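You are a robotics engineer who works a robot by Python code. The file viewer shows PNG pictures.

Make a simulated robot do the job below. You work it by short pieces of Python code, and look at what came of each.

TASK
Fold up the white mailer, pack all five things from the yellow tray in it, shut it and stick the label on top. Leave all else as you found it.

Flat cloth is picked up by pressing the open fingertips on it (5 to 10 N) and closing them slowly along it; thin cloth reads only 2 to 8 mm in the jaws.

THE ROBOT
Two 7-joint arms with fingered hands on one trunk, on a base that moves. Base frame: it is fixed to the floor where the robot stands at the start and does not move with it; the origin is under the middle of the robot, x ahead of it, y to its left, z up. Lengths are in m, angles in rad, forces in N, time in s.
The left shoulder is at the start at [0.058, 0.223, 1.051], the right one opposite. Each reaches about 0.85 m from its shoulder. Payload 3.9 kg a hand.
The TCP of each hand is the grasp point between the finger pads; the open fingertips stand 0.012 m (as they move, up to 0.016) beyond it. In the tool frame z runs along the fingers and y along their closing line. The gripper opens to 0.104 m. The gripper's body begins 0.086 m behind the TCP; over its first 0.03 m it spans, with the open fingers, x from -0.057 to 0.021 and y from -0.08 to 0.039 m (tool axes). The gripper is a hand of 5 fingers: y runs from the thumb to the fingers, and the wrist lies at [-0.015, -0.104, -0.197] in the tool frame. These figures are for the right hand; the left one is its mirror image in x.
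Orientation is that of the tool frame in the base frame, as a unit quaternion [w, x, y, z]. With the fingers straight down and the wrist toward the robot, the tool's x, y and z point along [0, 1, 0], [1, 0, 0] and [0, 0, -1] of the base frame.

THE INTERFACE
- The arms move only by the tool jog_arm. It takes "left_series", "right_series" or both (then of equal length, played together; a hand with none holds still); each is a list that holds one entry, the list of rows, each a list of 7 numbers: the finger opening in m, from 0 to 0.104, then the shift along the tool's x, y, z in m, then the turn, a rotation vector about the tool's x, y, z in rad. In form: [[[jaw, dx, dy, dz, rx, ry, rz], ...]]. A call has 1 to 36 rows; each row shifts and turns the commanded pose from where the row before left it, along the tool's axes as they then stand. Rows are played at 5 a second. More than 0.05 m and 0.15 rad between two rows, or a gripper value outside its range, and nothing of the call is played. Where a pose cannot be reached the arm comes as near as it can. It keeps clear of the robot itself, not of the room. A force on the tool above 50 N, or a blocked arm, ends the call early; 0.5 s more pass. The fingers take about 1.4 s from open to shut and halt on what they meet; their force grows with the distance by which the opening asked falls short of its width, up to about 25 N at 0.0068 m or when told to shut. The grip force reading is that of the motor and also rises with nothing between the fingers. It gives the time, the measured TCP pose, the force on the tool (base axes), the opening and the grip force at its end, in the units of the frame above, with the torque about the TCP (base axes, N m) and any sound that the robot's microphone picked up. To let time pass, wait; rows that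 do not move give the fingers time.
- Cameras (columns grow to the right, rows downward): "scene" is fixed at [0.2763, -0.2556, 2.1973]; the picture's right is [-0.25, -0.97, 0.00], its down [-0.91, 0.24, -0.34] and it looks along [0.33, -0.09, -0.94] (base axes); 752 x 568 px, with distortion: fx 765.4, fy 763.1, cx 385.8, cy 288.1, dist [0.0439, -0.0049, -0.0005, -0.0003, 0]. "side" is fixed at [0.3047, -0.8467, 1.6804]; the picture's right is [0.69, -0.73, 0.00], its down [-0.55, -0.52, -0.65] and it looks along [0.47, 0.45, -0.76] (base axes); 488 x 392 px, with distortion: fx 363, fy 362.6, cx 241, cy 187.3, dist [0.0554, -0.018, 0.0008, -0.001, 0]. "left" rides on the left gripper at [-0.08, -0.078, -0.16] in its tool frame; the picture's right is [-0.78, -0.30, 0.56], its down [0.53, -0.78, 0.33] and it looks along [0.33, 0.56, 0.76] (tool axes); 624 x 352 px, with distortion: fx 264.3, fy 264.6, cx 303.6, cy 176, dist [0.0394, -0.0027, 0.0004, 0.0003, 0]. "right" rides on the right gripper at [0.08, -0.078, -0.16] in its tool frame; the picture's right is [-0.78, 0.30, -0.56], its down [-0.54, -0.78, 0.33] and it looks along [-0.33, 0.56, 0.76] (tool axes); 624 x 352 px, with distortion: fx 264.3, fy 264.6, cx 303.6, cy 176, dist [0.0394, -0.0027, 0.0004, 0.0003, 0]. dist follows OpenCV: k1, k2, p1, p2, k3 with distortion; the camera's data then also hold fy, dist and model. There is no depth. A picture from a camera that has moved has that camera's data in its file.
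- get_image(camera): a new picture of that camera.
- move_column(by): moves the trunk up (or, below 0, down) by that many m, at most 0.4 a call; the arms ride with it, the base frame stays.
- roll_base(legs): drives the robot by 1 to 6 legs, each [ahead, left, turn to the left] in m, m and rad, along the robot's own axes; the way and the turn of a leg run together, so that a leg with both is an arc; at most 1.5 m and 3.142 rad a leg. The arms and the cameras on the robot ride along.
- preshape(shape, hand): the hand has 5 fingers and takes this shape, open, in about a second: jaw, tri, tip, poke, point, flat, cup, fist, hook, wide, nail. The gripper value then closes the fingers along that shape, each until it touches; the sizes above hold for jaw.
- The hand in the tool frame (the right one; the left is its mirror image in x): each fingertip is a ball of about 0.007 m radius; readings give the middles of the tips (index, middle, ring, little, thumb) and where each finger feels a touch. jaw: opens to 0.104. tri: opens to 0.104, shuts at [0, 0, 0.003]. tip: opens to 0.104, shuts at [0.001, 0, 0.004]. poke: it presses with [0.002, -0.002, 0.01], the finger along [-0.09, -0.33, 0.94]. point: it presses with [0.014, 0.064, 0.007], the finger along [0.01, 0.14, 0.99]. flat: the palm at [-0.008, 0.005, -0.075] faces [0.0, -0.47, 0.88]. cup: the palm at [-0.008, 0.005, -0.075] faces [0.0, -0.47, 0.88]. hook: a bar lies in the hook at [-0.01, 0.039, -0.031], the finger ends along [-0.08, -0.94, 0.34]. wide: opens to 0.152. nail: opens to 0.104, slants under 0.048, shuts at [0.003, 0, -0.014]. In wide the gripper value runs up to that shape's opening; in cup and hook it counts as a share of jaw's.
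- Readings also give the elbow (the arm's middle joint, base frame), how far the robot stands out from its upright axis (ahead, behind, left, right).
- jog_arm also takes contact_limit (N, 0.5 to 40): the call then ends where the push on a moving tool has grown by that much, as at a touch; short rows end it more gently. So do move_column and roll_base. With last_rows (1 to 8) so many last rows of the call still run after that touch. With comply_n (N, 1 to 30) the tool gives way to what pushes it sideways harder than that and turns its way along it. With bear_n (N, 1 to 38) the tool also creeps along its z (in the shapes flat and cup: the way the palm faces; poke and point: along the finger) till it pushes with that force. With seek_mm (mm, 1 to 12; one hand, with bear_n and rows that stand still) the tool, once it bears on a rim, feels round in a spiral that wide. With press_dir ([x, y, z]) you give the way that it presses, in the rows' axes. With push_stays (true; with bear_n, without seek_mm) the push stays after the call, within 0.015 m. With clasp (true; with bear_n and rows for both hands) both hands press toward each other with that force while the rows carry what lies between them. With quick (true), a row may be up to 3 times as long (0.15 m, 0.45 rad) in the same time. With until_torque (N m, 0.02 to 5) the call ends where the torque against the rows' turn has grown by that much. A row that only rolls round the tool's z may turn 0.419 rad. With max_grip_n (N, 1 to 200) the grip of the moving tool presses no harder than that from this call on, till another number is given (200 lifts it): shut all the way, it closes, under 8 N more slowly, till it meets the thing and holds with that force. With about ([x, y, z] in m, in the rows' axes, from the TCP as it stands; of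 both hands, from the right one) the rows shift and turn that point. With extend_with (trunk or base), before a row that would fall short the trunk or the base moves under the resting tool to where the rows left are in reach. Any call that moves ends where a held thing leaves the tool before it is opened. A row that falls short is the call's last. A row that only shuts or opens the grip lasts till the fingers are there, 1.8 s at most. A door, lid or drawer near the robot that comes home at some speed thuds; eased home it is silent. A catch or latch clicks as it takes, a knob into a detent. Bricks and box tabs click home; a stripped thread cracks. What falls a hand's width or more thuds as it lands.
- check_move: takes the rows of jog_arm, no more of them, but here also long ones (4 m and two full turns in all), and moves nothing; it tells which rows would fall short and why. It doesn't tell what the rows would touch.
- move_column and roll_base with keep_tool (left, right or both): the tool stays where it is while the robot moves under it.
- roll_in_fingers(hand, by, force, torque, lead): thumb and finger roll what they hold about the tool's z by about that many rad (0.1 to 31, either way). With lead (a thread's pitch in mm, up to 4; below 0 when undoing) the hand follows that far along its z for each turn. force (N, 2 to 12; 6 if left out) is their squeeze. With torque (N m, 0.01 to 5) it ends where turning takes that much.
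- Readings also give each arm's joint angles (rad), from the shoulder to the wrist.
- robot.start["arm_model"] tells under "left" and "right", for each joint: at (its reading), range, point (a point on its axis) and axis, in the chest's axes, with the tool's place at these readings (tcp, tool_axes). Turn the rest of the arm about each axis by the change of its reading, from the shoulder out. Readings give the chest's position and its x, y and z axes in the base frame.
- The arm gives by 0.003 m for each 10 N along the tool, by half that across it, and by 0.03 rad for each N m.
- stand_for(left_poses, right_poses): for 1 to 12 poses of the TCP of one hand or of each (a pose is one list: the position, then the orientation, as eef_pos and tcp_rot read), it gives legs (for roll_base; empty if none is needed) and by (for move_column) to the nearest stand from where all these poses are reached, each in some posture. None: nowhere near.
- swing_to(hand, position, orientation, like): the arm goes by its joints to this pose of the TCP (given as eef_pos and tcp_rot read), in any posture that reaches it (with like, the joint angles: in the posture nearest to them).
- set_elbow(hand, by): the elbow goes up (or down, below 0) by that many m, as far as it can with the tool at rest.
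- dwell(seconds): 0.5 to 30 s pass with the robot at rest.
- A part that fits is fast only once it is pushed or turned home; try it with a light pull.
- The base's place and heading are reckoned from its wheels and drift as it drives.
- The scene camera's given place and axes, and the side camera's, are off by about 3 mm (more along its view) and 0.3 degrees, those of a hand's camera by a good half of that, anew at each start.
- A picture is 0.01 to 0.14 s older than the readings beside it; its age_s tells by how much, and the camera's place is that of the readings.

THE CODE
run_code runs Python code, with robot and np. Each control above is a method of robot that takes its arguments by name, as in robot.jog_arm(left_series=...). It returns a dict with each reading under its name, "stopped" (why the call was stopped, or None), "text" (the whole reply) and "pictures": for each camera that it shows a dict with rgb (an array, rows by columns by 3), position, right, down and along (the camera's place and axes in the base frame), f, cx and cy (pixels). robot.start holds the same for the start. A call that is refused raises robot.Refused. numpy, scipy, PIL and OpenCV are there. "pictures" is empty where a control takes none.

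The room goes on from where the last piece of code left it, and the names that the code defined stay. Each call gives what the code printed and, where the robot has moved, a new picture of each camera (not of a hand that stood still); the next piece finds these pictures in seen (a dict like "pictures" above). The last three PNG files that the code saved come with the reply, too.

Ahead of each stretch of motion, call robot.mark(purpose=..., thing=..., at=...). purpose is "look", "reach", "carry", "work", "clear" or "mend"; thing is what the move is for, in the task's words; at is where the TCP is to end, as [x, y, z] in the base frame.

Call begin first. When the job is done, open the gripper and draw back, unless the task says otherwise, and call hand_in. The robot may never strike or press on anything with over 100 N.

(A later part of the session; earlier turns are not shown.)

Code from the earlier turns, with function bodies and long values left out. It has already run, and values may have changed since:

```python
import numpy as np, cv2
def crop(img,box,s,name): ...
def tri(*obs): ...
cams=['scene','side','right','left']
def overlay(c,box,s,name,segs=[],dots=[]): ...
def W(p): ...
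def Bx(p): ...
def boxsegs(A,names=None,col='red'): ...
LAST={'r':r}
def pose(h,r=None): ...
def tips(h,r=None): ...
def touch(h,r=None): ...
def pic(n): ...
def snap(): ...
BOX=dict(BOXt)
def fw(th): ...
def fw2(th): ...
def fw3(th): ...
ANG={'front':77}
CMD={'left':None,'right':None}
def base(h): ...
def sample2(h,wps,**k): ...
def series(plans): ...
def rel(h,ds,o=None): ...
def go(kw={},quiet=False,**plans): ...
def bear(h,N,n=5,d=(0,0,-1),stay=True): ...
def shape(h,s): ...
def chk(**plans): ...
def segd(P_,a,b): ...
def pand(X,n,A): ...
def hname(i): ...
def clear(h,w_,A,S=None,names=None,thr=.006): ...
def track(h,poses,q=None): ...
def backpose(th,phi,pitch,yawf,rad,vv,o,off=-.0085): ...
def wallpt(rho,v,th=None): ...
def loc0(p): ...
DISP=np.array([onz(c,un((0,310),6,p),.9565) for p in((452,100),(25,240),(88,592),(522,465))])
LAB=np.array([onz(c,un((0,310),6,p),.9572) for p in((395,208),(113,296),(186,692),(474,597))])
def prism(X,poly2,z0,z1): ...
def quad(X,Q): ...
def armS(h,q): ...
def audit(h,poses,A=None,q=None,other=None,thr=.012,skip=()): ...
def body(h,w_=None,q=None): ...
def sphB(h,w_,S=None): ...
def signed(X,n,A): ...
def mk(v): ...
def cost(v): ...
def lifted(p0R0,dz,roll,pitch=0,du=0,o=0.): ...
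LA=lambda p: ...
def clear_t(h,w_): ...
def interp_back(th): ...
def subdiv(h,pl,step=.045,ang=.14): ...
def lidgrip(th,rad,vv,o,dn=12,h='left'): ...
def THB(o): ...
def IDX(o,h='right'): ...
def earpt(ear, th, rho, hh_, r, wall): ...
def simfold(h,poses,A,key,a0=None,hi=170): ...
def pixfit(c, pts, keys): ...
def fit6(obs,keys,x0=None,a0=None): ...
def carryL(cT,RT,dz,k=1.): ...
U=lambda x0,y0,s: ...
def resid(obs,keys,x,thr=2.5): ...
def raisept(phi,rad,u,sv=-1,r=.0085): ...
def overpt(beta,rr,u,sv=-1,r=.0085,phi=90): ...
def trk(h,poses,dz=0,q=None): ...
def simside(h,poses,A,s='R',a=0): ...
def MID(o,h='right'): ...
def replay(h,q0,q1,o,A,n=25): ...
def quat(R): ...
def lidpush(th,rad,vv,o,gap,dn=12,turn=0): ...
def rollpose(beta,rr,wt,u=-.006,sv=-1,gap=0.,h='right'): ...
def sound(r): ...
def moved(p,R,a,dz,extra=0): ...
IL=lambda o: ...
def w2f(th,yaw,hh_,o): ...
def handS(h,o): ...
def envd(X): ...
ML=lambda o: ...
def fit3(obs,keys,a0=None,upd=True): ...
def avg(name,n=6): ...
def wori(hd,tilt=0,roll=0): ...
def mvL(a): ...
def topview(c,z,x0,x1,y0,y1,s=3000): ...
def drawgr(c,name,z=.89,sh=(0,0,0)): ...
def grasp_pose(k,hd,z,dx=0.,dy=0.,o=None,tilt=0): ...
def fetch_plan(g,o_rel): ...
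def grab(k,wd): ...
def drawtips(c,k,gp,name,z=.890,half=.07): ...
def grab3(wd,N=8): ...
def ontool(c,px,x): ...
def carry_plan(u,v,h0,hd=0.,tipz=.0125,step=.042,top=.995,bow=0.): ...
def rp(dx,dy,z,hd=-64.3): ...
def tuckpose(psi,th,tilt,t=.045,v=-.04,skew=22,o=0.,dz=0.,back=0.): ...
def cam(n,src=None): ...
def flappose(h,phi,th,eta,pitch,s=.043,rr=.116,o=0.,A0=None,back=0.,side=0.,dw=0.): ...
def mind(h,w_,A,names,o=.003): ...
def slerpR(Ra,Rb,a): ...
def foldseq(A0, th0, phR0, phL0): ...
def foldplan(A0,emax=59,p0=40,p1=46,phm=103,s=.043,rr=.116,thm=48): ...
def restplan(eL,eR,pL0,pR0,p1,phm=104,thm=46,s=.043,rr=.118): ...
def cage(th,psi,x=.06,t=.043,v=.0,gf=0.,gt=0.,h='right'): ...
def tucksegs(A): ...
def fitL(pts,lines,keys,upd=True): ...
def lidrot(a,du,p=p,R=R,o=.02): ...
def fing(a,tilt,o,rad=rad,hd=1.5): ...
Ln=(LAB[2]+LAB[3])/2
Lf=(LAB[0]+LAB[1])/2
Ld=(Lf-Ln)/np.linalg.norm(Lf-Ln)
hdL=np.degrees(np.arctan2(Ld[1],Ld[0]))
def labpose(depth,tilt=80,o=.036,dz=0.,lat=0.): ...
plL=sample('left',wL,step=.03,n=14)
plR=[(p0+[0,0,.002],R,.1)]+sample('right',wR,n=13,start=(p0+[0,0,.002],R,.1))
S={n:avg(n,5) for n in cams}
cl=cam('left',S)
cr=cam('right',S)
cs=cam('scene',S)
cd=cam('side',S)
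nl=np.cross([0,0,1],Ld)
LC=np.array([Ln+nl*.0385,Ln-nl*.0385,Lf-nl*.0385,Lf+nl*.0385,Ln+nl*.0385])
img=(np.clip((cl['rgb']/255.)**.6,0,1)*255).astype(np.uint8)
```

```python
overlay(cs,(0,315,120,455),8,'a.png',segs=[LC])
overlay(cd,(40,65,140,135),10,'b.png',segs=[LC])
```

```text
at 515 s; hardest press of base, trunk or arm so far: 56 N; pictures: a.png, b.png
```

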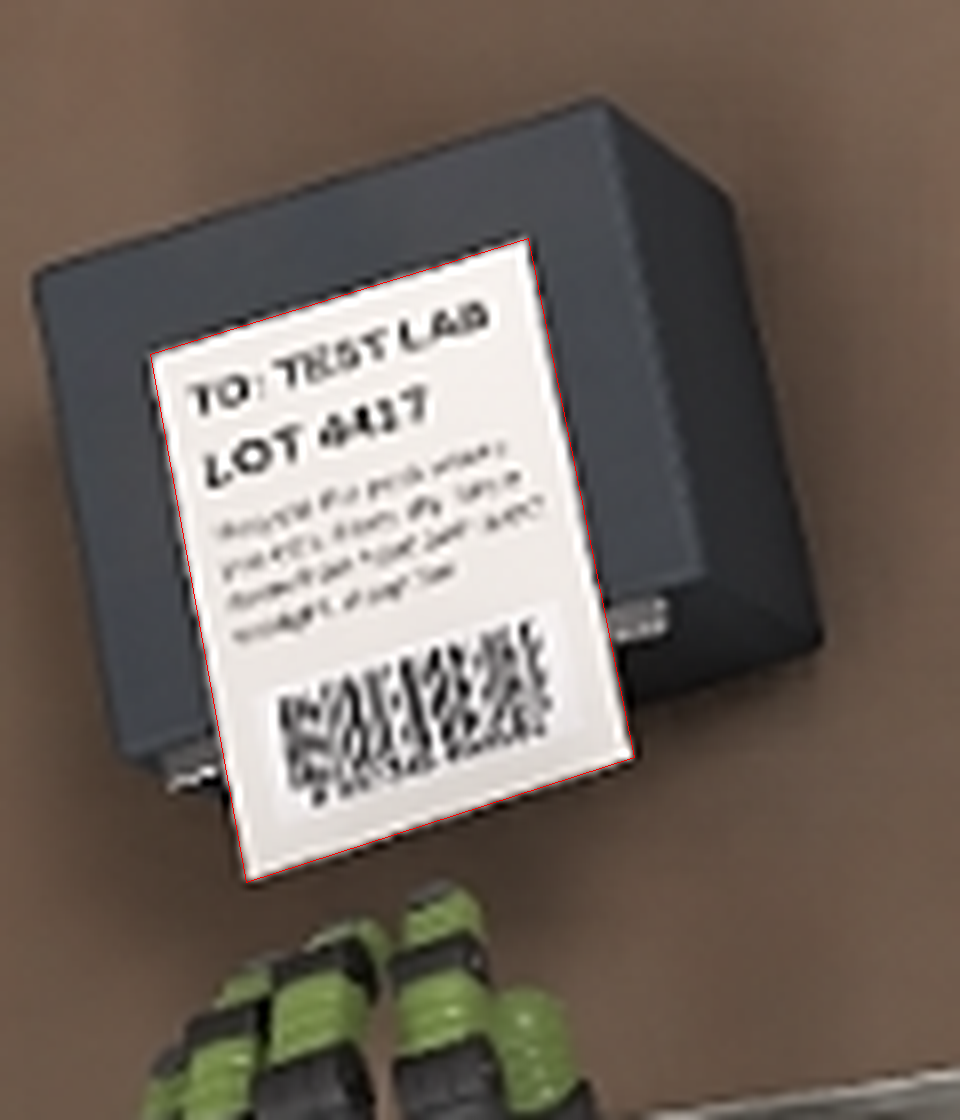

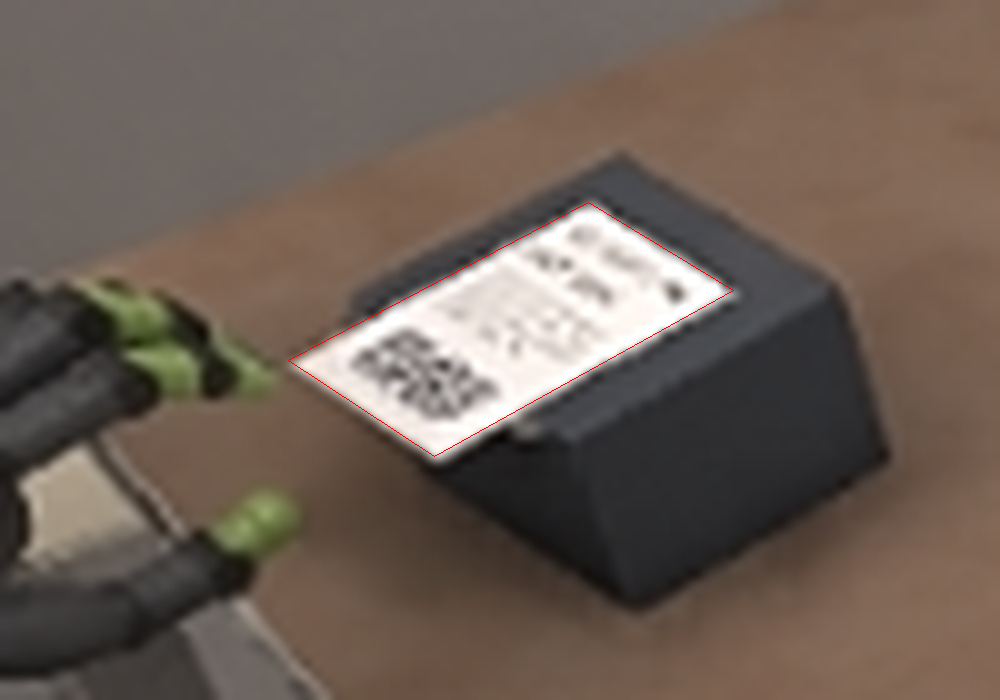

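```python
us=U(0,315,8);ud=U(40,65,10);ul=U(270,150,5)
print(tri((cs,us(633,758)),(cd,ud(437,462)),(cl,ul(543,360))))
print(tri((cs,us(633,758)),(cl,ul(543,360))))
print(tri((cs,us(633,758)),(cd,ud(437,462))))
print(tri((cs,us(247,881)),(cd,ud(288,364))))
print('bar',tri((cs,us(668,632)),(cl,ul(643,333))),tri((cs,us(668,632)),(cd,ud(525,440))))
print(LC)
print(cl['position'],cl.get('age_s'))
print(LAST['r']['left_fingertips'] if 'left_fingertips' in LAST['r'] else [k for k in LAST['r']])
print(DISP,LAB)
```

```text
(array([0.637 , 0.1519, 0.9544]), [0.0005588803978115751, 0.0002450738917069273, 0.0007078852623489311])
(array([0.6372, 0.1519, 0.9543]), [0.0006178392982821421, 0.0006178392982821524])
(array([0.6371, 0.1526, 0.954 ]), [8.751371702902357e-05, 8.751371702893324e-05])
(array([0.6307, 0.2284, 0.9558]), [0.0005577616226929833, 0.0005577616226930442])
bar (array([0.6614, 0.1419, 0.9542]), [0.0008125471364730392, 0.0008125471364730505]) (array([0.6617, 0.1428, 0.954 ]), [0.0003360091490637145, 0.00033600914906355475])
[[0.6308 0.228  0.9572]
 [0.6364 0.1512 0.9572]
 [0.7511 0.1596 0.9572]
 [0.7455 0.2364 0.9572]
 [0.6308 0.228  0.9572]]
[0.4332 0.0939 0.9226] 0.017
[[-0.0058, 0.0265, 0.0039], [0.0106, 0.0247, 0.004], [0.0267, 0.0256, 0.0005], [0.0421, 0.0282, -0.0117], [-0.0004, -0.0257, 0.003]]
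[[0.779  0.1413 0.9565]
 [0.7677 0.258  0.9565]
 [0.6644 0.2503 0.9565]
 [0.6699 0.1353 0.9565]] [[0.7512 0.1598 0.9572]
 [0.7453 0.2362 0.9572]
 [0.6305 0.2276 0.9572]
 [0.6367 0.1517 0.9572]]
at 515 s; hardest press of base, trunk or arm so far: 56 N; pictures: none, as the robot has not moved
```

```python
pl=sample2('left',[labpose(-.012,o=.030,dz=-.001),labpose(.011,o=.022,dz=-.002)],step=.008)
print(len(pl));
if chk(left=pl):
    r=go({},left=pl)
```

```text
9
every row is in reach
left miss mm [ 1.  -0.2  0.2] deg 0.2
t 517.9 stopped: None
left box [-0.1363  0.4228  0.076 ] F [ 0.5  0.9 -0.1] w 0.0223 g 0.1 q [ 0.34  1.43 -1.4   1.98 -1.44 -1.66  2.5 ]
right box [ 0.048  -0.0743  0.145 ] F [ 0.  -0.3 -0.6] w 0.0114 g 0.1 q [ 1.63  0.49 -1.46  1.34  1.7  -1.22 -0.26]
  | left joints allow a turn about the tool's z of: [2.094, -0.873]
  | hardest press of base, trunk or arm so far: 56 N
  | stops so far: 1
at 518 s; hardest press of base, trunk or arm so far: 56 N; pictures: scene, left, side
```

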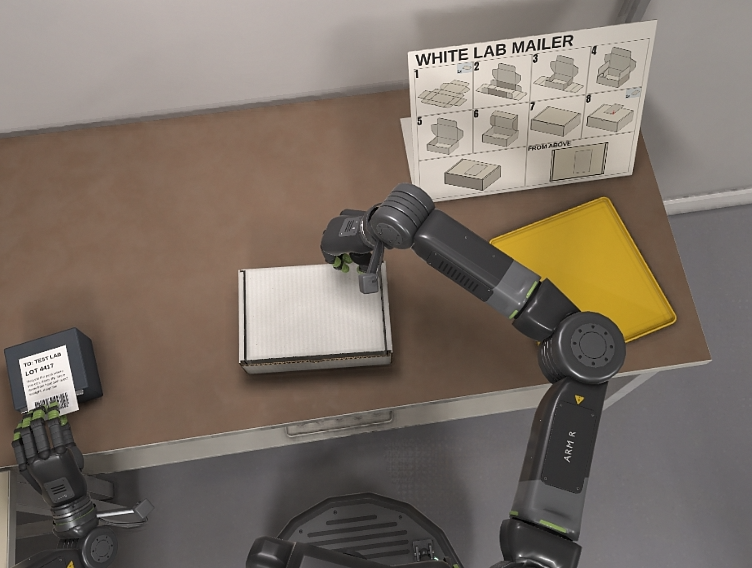

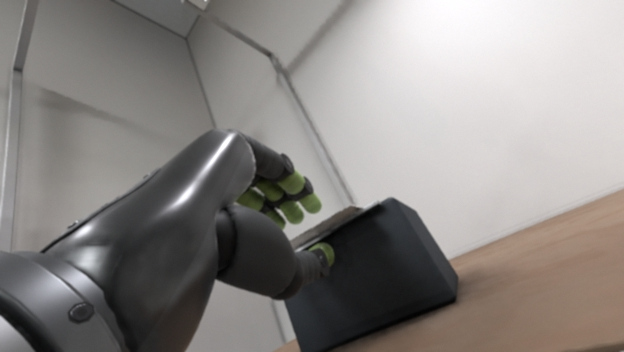

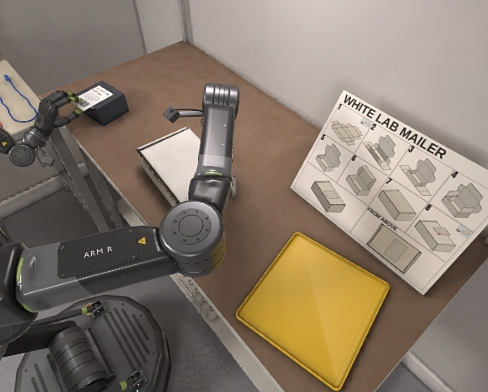

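```python
p,R=base('left')
r=go(dict(max_grip_n=12),left=[(p,R,0.),(p,R,0.),(p,R,0.),(p,R,0.)])
print(touch('left') if callable(touch) else '')
print(r['left_fingertips'])
S={n:avg(n,3) for n in ('left','side','scene')}
img=(np.clip((S['left']['rgb']/255.)**.6,0,1)*255).astype(np.uint8)
crop(img,(220,130,470,352),4.5,'a.png')
crop(S['side']['rgb'],(30,65,140,135),9,'b.png')
```

```text
left miss mm [-0.1 -0.   0.3] deg 0.2
t 519.8 stopped: None
left box [-0.1364  0.4227  0.0763] F [ 0.9 -0.6  1.7] w 0.0 g 12.2 q [ 0.34  1.43 -1.4   1.98 -1.44 -1.66  2.5 ]
right box [ 0.0479 -0.0742  0.145 ] F [ 0.5 -0.  -0.7] w 0.0114 g 0.1 q [ 1.63  0.49 -1.46  1.34  1.7  -1.22 -0.26]
  | left_mean force: [-0.29, -0.18, 0.62]
  | left_touch: [[-0.0058, 0.0011, 0.0055], [0.0111, 0.001, 0.0037], [0.0265, -0.0002, 0.0007], -, [-0.0001, -0.0002, 0.0023]]
  | right_mean force: [0.14, 0.05, 0.13]
  | left joints allow a turn about the tool's z of: [2.094, -0.873]
  | hardest press of base, trunk or arm so far: 56 N
  | stops so far: 1
[(0, array([-0.1296,  0.4184,  0.0765])), (1, array([-0.1353,  0.4344,  0.0767])), (2, array([-0.1421,  0.4486,  0.076 ])), (4, array([-0.1342,  0.4232,  0.0757]))]
[[-0.0064, 0.0049, 0.0043], [0.0118, 0.0058, 0.0031], [0.0272, 0.0051, -0.0002], [0.0419, 0.0025, -0.012], [0.0, -0.006, 0.003]]
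at 520 s; hardest press of base, trunk or arm so far: 56 N; pictures: scene, left, side, a.png, b.png
```

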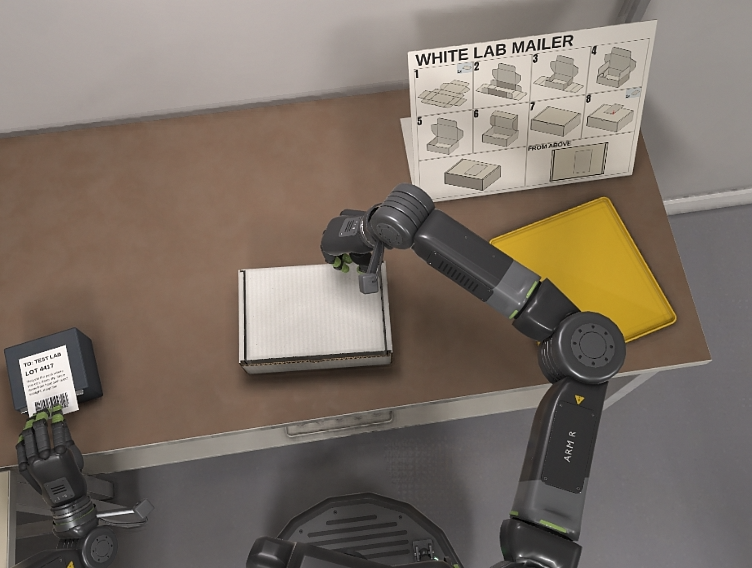

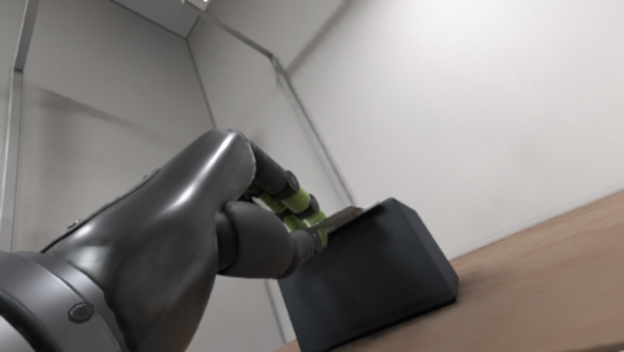

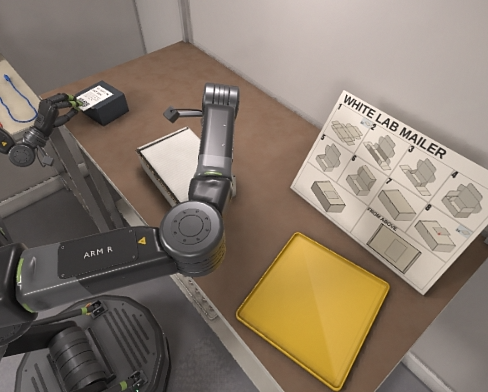

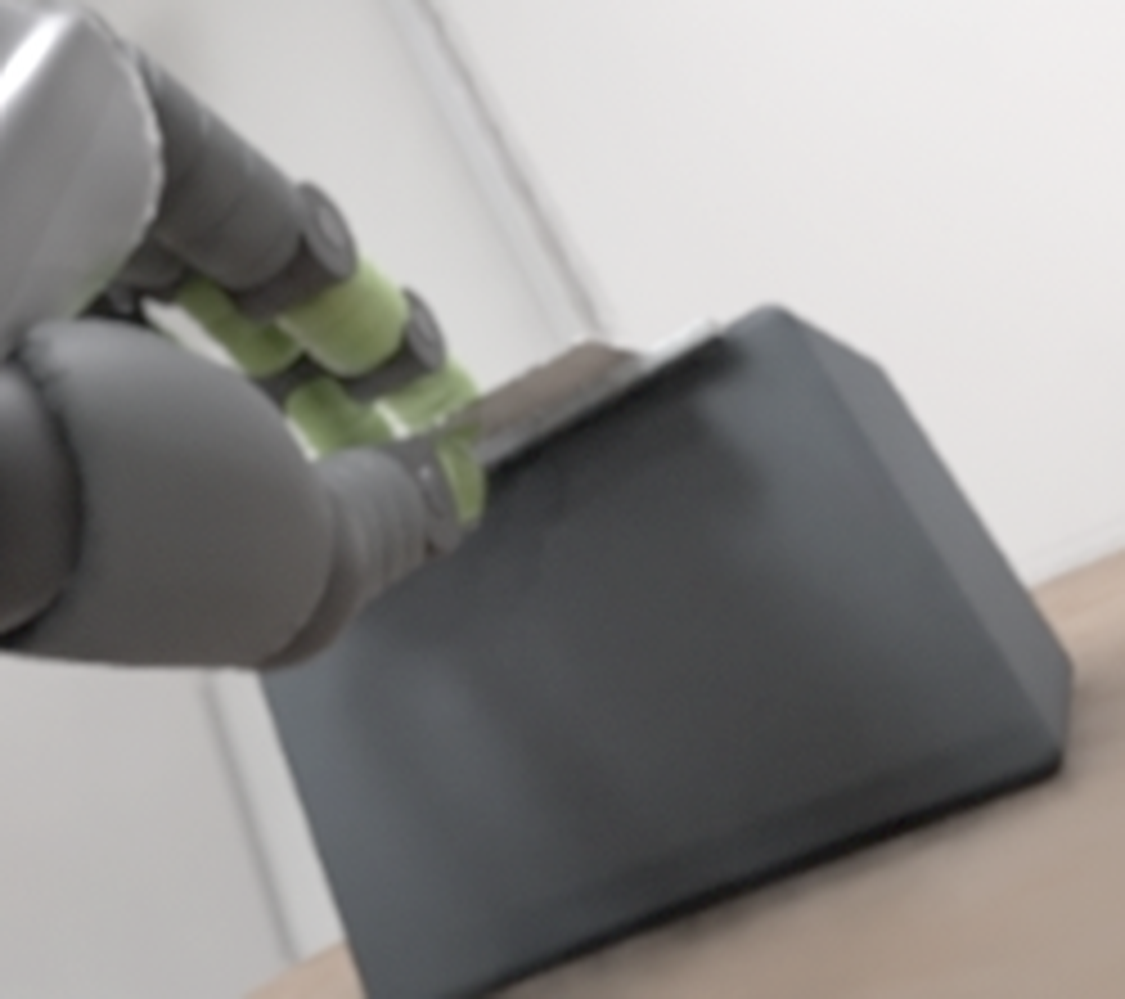

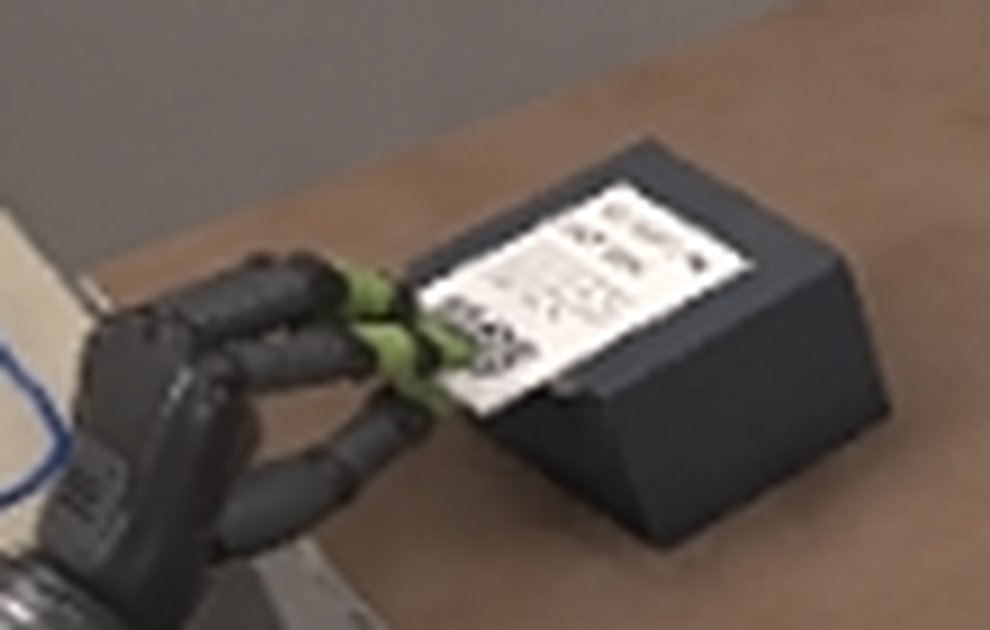

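```python
robot.mark(purpose='carry',thing='label',at=[float(x) for x in W([-.045,-.019,.11])])
GRIPL=pose('left')
p,R=base('left')
pl=[(p+np.array([0,0,z])+Ld*f,R,0.) for z,f in [(.004,0),(.009,.0005),(.015,.001),(.022,.002),(.030,.004)]]
r=go(dict(contact_limit=5),left=pl)
print(touch('left'))
S={n:avg(n,3) for n in ('left','side','scene')}
img=(np.clip((S['left']['rgb']/255.)**.6,0,1)*255).astype(np.uint8)
crop(img,(220,130,470,352),4.5,'a.png')
crop(S['side']['rgb'],(30,55,140,135),9,'b.png')
```

```text
left miss mm [-0.6  0.9 -1.1] deg 0.2
t 521.5 stopped: None
left box [-0.1331  0.4246  0.1052] F [-0.6 -0.2  0.9] w 0.0 g 12.1 q [ 0.36  1.5  -1.38  2.06 -1.4  -1.63  2.48]
right box [ 0.0485 -0.0749  0.1448] F [-0.2 -0.2 -0.6] w 0.0114 g 0.0 q [ 1.63  0.49 -1.46  1.35  1.7  -1.22 -0.26]
  | left_touch: [[-0.0052, 0.0002, 0.0034], [0.011, 0.0007, 0.0025], -, -, [0.0002, 0.0001, 0.0023]]
  | left joints allow a turn about the tool's z of: [2.269, -1.047]
  | hardest press of base, trunk or arm so far: 56 N
  | stops so far: 1
[(0, array([-0.1285,  0.4204,  0.1048])), (1, array([-0.1332,  0.4359,  0.1054])), (4, array([-0.1309,  0.4254,  0.1049]))]
at 521 s; hardest press of base, trunk or arm so far: 56 N; pictures: scene, left, side, a.png, b.png
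```

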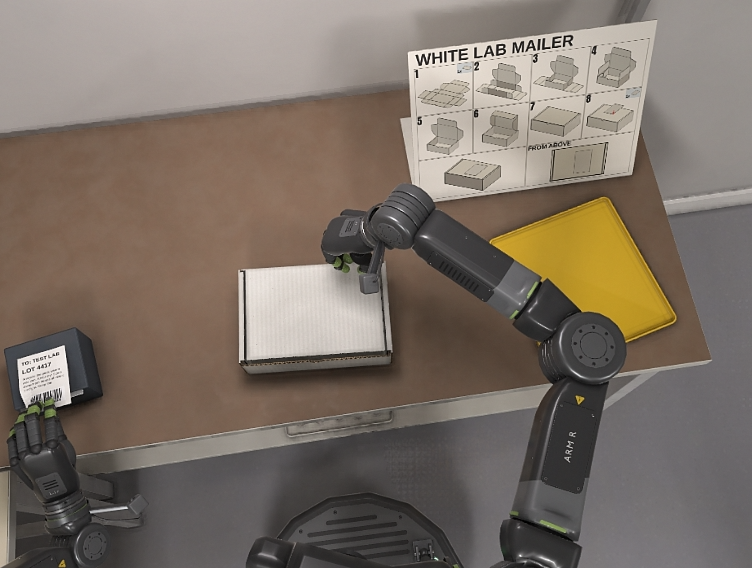

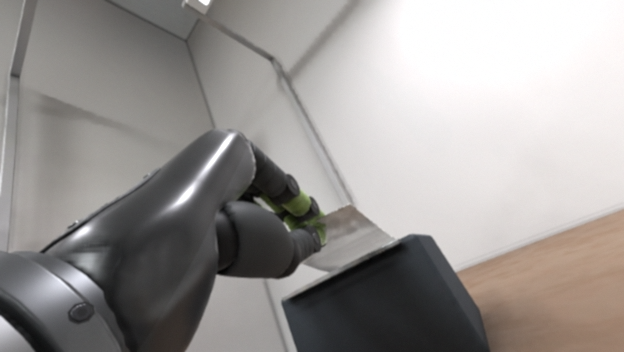

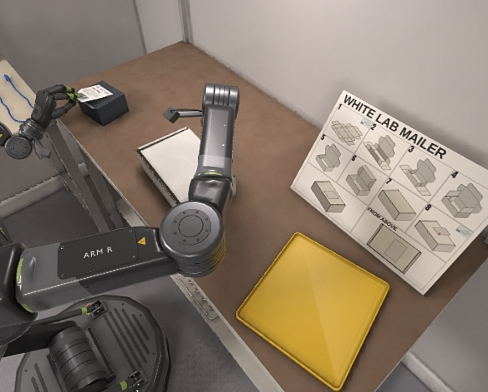

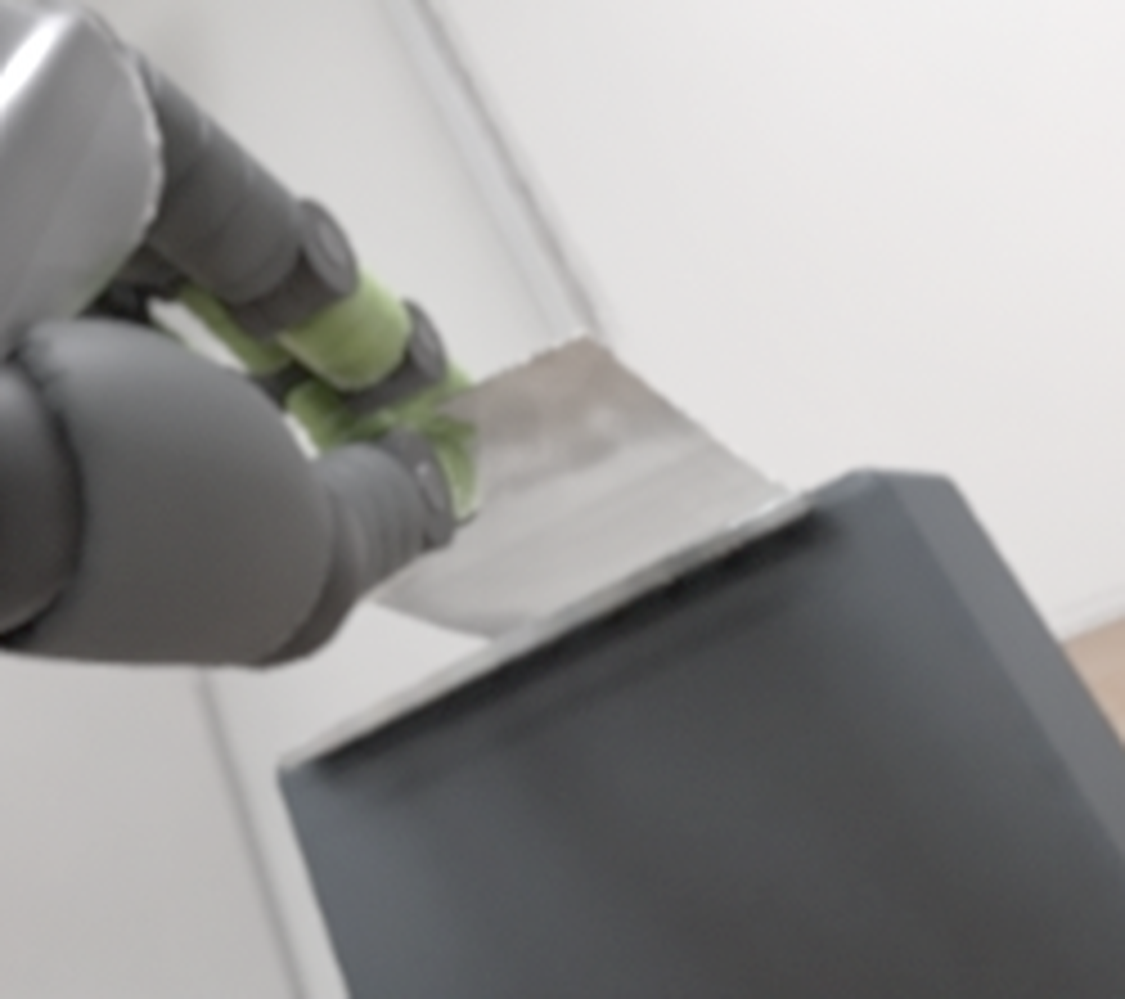

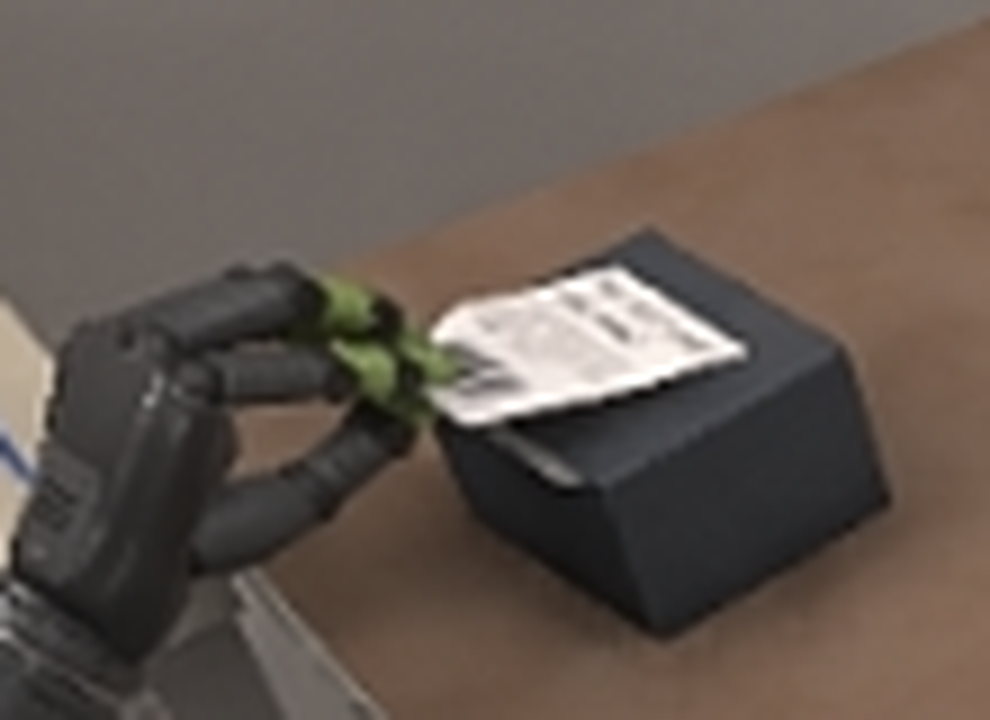

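```python
p,R=base('left')
pl=[(p+np.array([0,0,z])+Ld*f,R,0.) for z,f in [(.006,.001),(.014,.003),(.023,.006),(.032,.009),(.041,.012),(.050,.015)]]
r=go(dict(contact_limit=4),left=pl)
print(touch('left'))
S={n:avg(n,3) for n in ('left','side','scene')}
img=(np.clip((S['left']['rgb']/255.)**.6,0,1)*255).astype(np.uint8)
crop(img,(220,130,470,352),4.5,'a.png')
crop(S['side']['rgb'],(20,45,140,135),9,'b.png')
crop(S['scene']['rgb'],(0,310,130,450),7,'c.png')
```

```text
left miss mm [ 0.8 -0.8  0.6] deg 0.0
t 524.1 stopped: None
left box [-0.1177  0.4274  0.1558] F [-0.1  0.4  0.1] w 0.0 g 11.6 q [ 0.41  1.61 -1.31  2.17 -1.32 -1.54  2.46]
right box [ 0.0487 -0.0747  0.1447] F [0.2 0.  0.3] w 0.0114 g 0.0 q [ 1.63  0.49 -1.46  1.35  1.7  -1.22 -0.26]
  | left_touch: [[-0.0055, 0.0, 0.0044], [0.0121, 0.0005, 0.0035], -, -, [0.0007, -0.0004, 0.0036]]
  | left joints allow a turn about the tool's z of: [4.014, -1.222]
  | hardest press of base, trunk or arm so far: 56 N
  | stops so far: 1
[(0, array([-0.1122,  0.4231,  0.1551])), (1, array([-0.1172,  0.44  ,  0.1557])), (4, array([-0.1145,  0.4289,  0.1548]))]
at 524 s; hardest press of base, trunk or arm so far: 56 N; pictures: scene, left, side, a.png, b.png, c.png
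```

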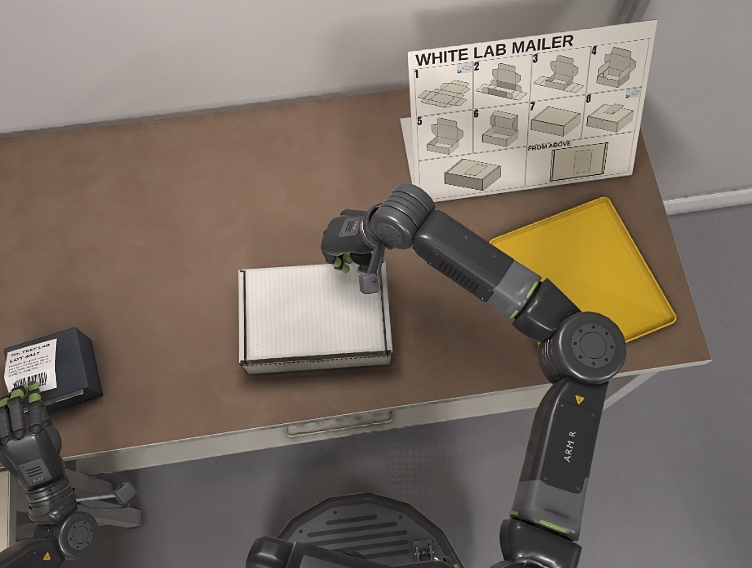

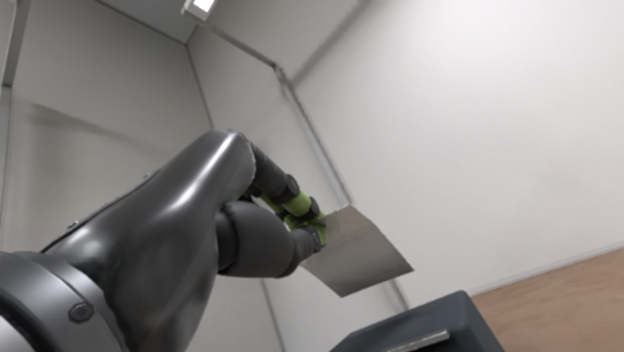

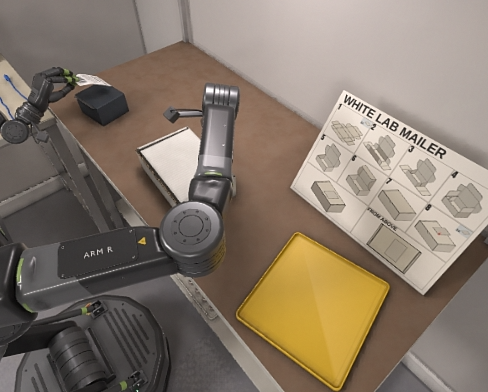

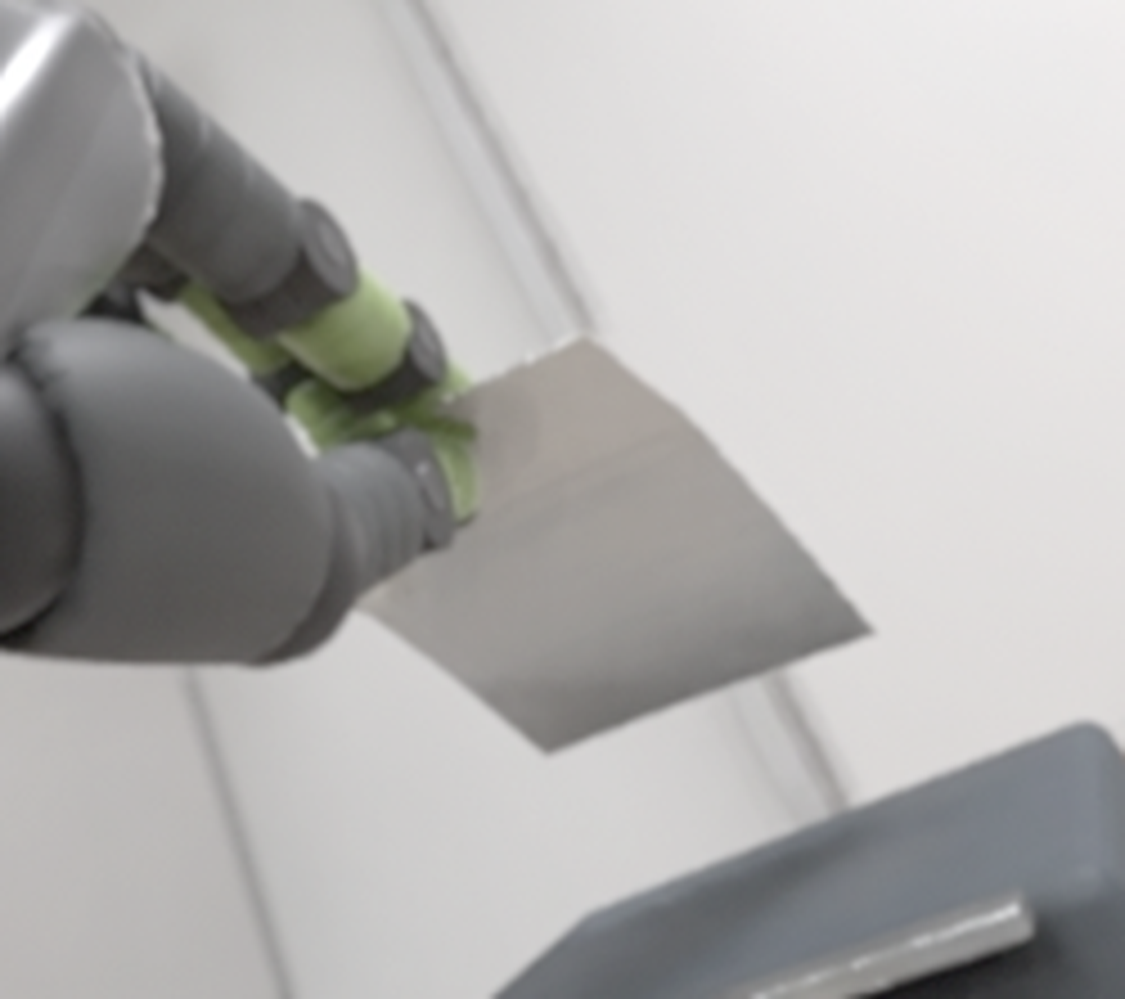

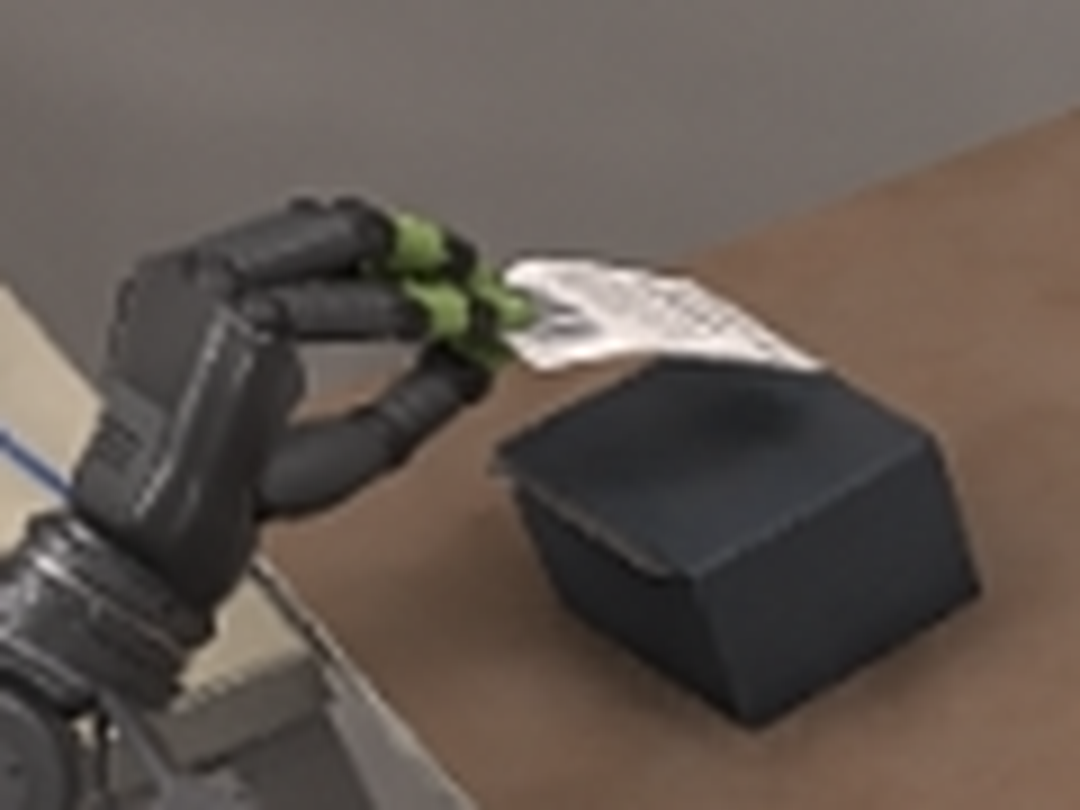

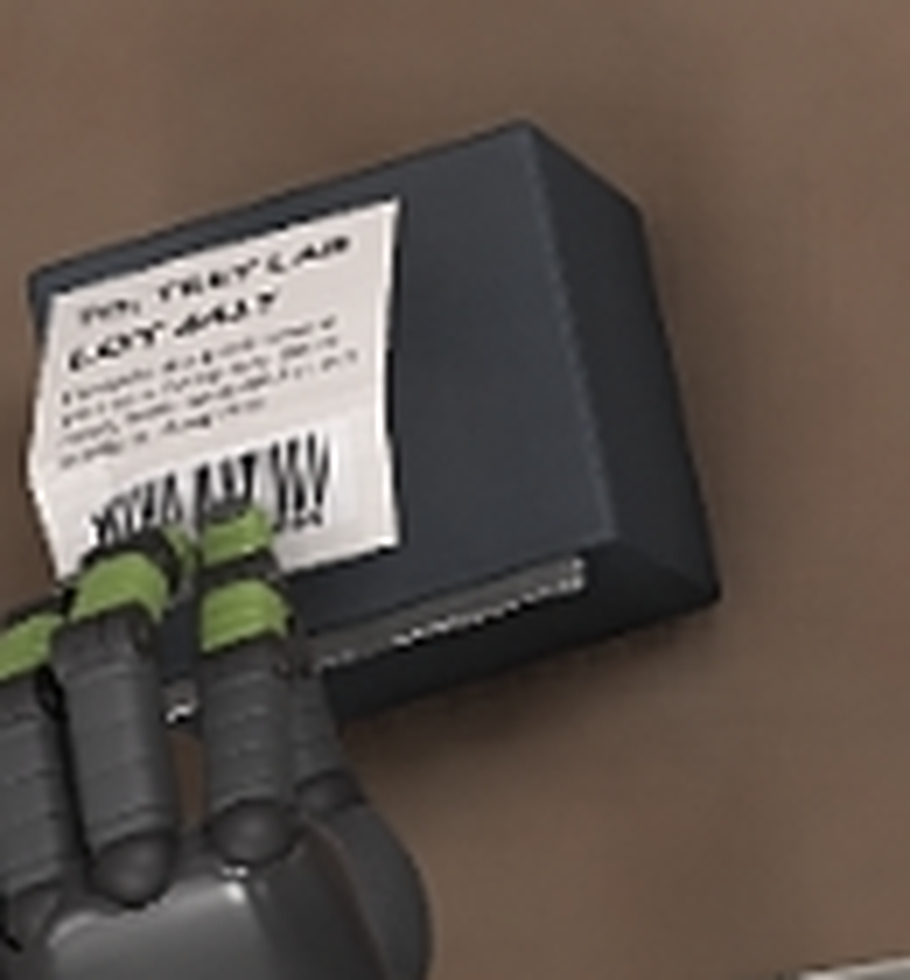

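```python
cl=cam('left',S);cs=cam('scene',S);cd=cam('side',S)
ul=U(220,130,4.5);ud=U(20,45,9);us=U(0,310,7)
pts={'nearR':[(cl,ul(588,337)),(cd,ud(540,370)),(cs,us(397,545))],
 'h1R':[(cl,ul(682,410)),(cs,us(386,425))],
 'farR':[(cl,ul(875,631)),(cd,ud(825,370)),(cs,us(400,200))],
 'farL':[(cl,ul(549,754)),(cd,ud(690,279)),(cs,us(52,297))]}
p,R=pose('left');LT={}
for k,o in pts.items():
    X,e=tri(*o);LT[k]=(X-p)@R;print(k,np.round(X,4),np.round(np.array(e)*1e3,1),'rel',np.round(X-p,4),'tool',np.round(LT[k],4))
S2={n:avg(n,5) for n in ('right','scene','side')}
cr=cam('right',S2);cs2=cam('scene',S2)
overlay(cs2,(220,240,420,390),5.5,'a.png',segs=boxsegs(ANG))
crop(cs2['rgb'],(220,240,420,390),5.5,'b.png')
crop(cs2['rgb'],(520,125,640,200),9,'c.png')
```

```text
nearR [0.6562 0.1543 1.0354] [0.3 0.3 0.3] rel [-0.0055 -0.037  -0.0003] tool [-0.0365 -0.0018 -0.0081]
h1R [0.6869 0.1569 1.0259] [0. 0.] rel [ 0.0252 -0.0344 -0.0098] tool [-0.0361 -0.0059  0.0239]
farR [0.7554 0.1641 0.9834] [1.4 0.7 0.8] rel [ 0.0937 -0.0272 -0.0523] tool [-0.034  -0.0359  0.099 ]
farL [0.7503 0.2399 0.9881] [0.3 0.4 0.5] rel [ 0.0886  0.0486 -0.0476] tool [ 0.042  -0.031   0.0987]
at 524 s; hardest press of base, trunk or arm so far: 56 N; pictures: a.png, b.png, c.png
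```

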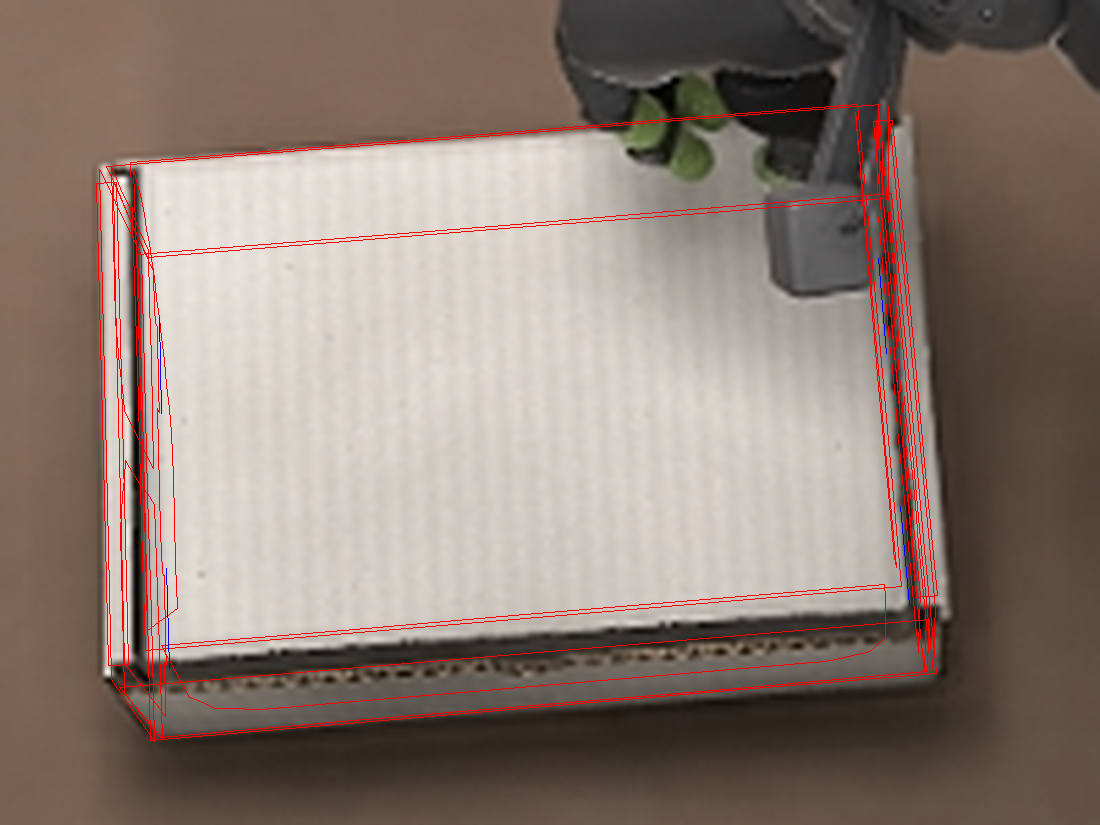

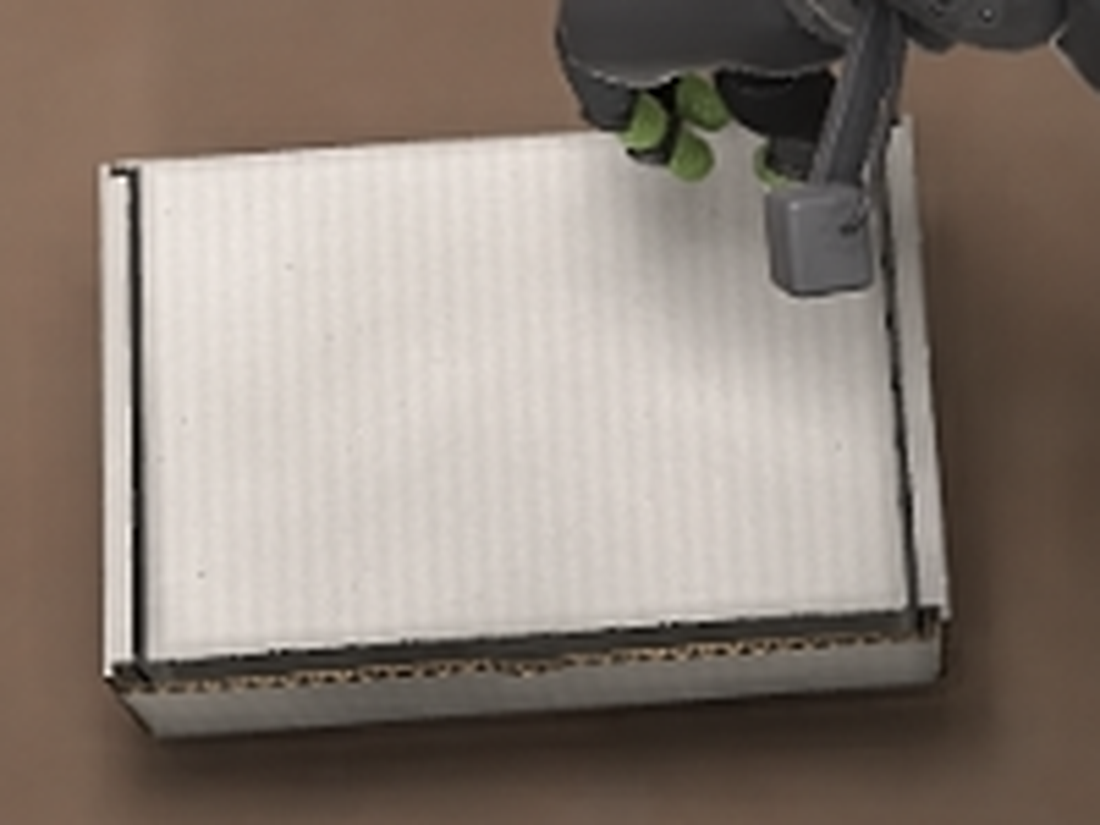

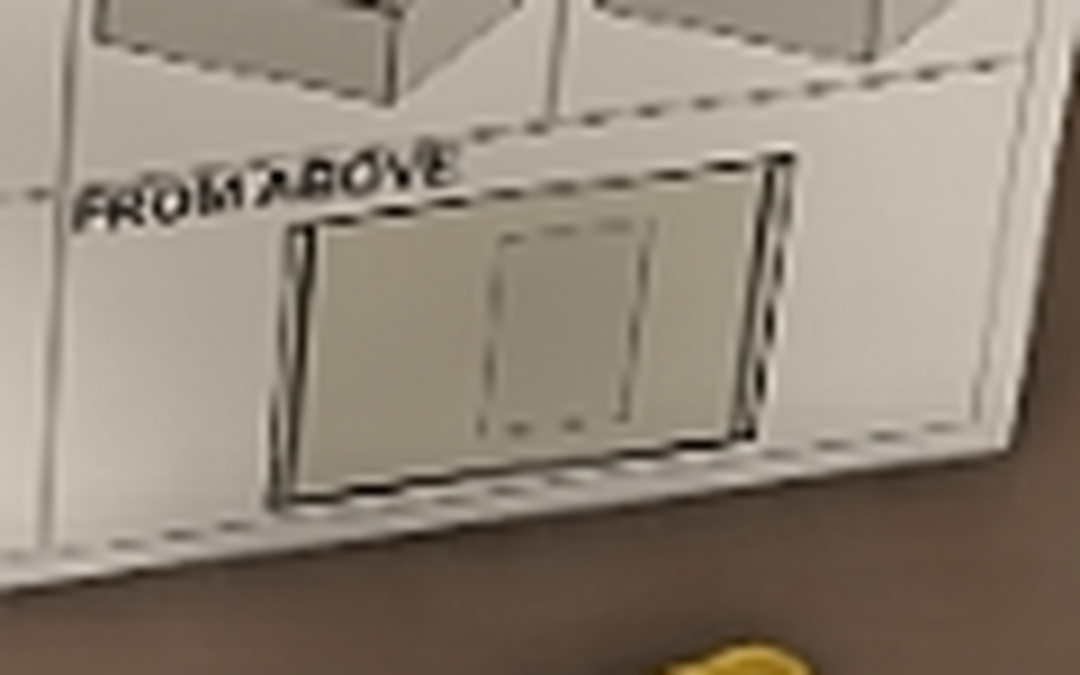

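```python
u=U(220,240,5.5)
obs=[(cs2,'outL',(.083,.204,0),u(101,165)),(cs2,'outL',(-.083,.204,0),u(106,674)),(cs2,'outR',(-.083,-.204,0),u(951,618)),(cs2,'outR',(.083,-.204,0),u(912,117))]
fit3(obs,[])
print(BOX)
cd2=cam('side',S2)
# lid front corners / back corners in right cam + scene
ur=U(20,0,3.2)
for k,o in {'lidFL':[(cr,ur(390,24)),(cs2,u(147,662))],'lidFR':[(cr,ur(174,921)),(cs2,u(909,607))],'wallFR':[(cr,ur(111,997)),(cs2,u(951,618))],'wallBL':[(cr,ur(909,191)),(cs2,u(101,165))],'wallBR':[(cr,ur(885,939)),(cs2,u(912,117))]}.items():
    X,e=tri(*o);print(k,np.round(Bx(X),4),np.round(np.array(e)*1e3,1))
A1=avg('scene',12);A2=avg('side',12)
crop(A1['rgb'],(575,80,650,140),14,'a.png')
crop(A2['rgb'],(405,200,480,260),14,'b.png')
```

```text
shift [-0.0011 -0.0027  0.    ] yaw -10.6 {} res med 0.26 max 0.7
{'c': array([ 0.7052, -0.2522,  0.8799]), 'yaw': np.float64(-0.18573302912752815)}
lidFL [-0.0775  0.1163  0.0761] [1.3 1.3]
lidFR [-0.0772 -0.1137  0.0738] [1.9 1.9]
wallFR [-0.0828 -0.1261  0.0779] [1.8 1.8]
wallBL [0.0817 0.1272 0.0852] [0.8 0.8]
wallBR [ 0.0847 -0.1261  0.0773] [2.1 2.1]
at 524 s; hardest press of base, trunk or arm so far: 56 N; pictures: a.png, b.png
```

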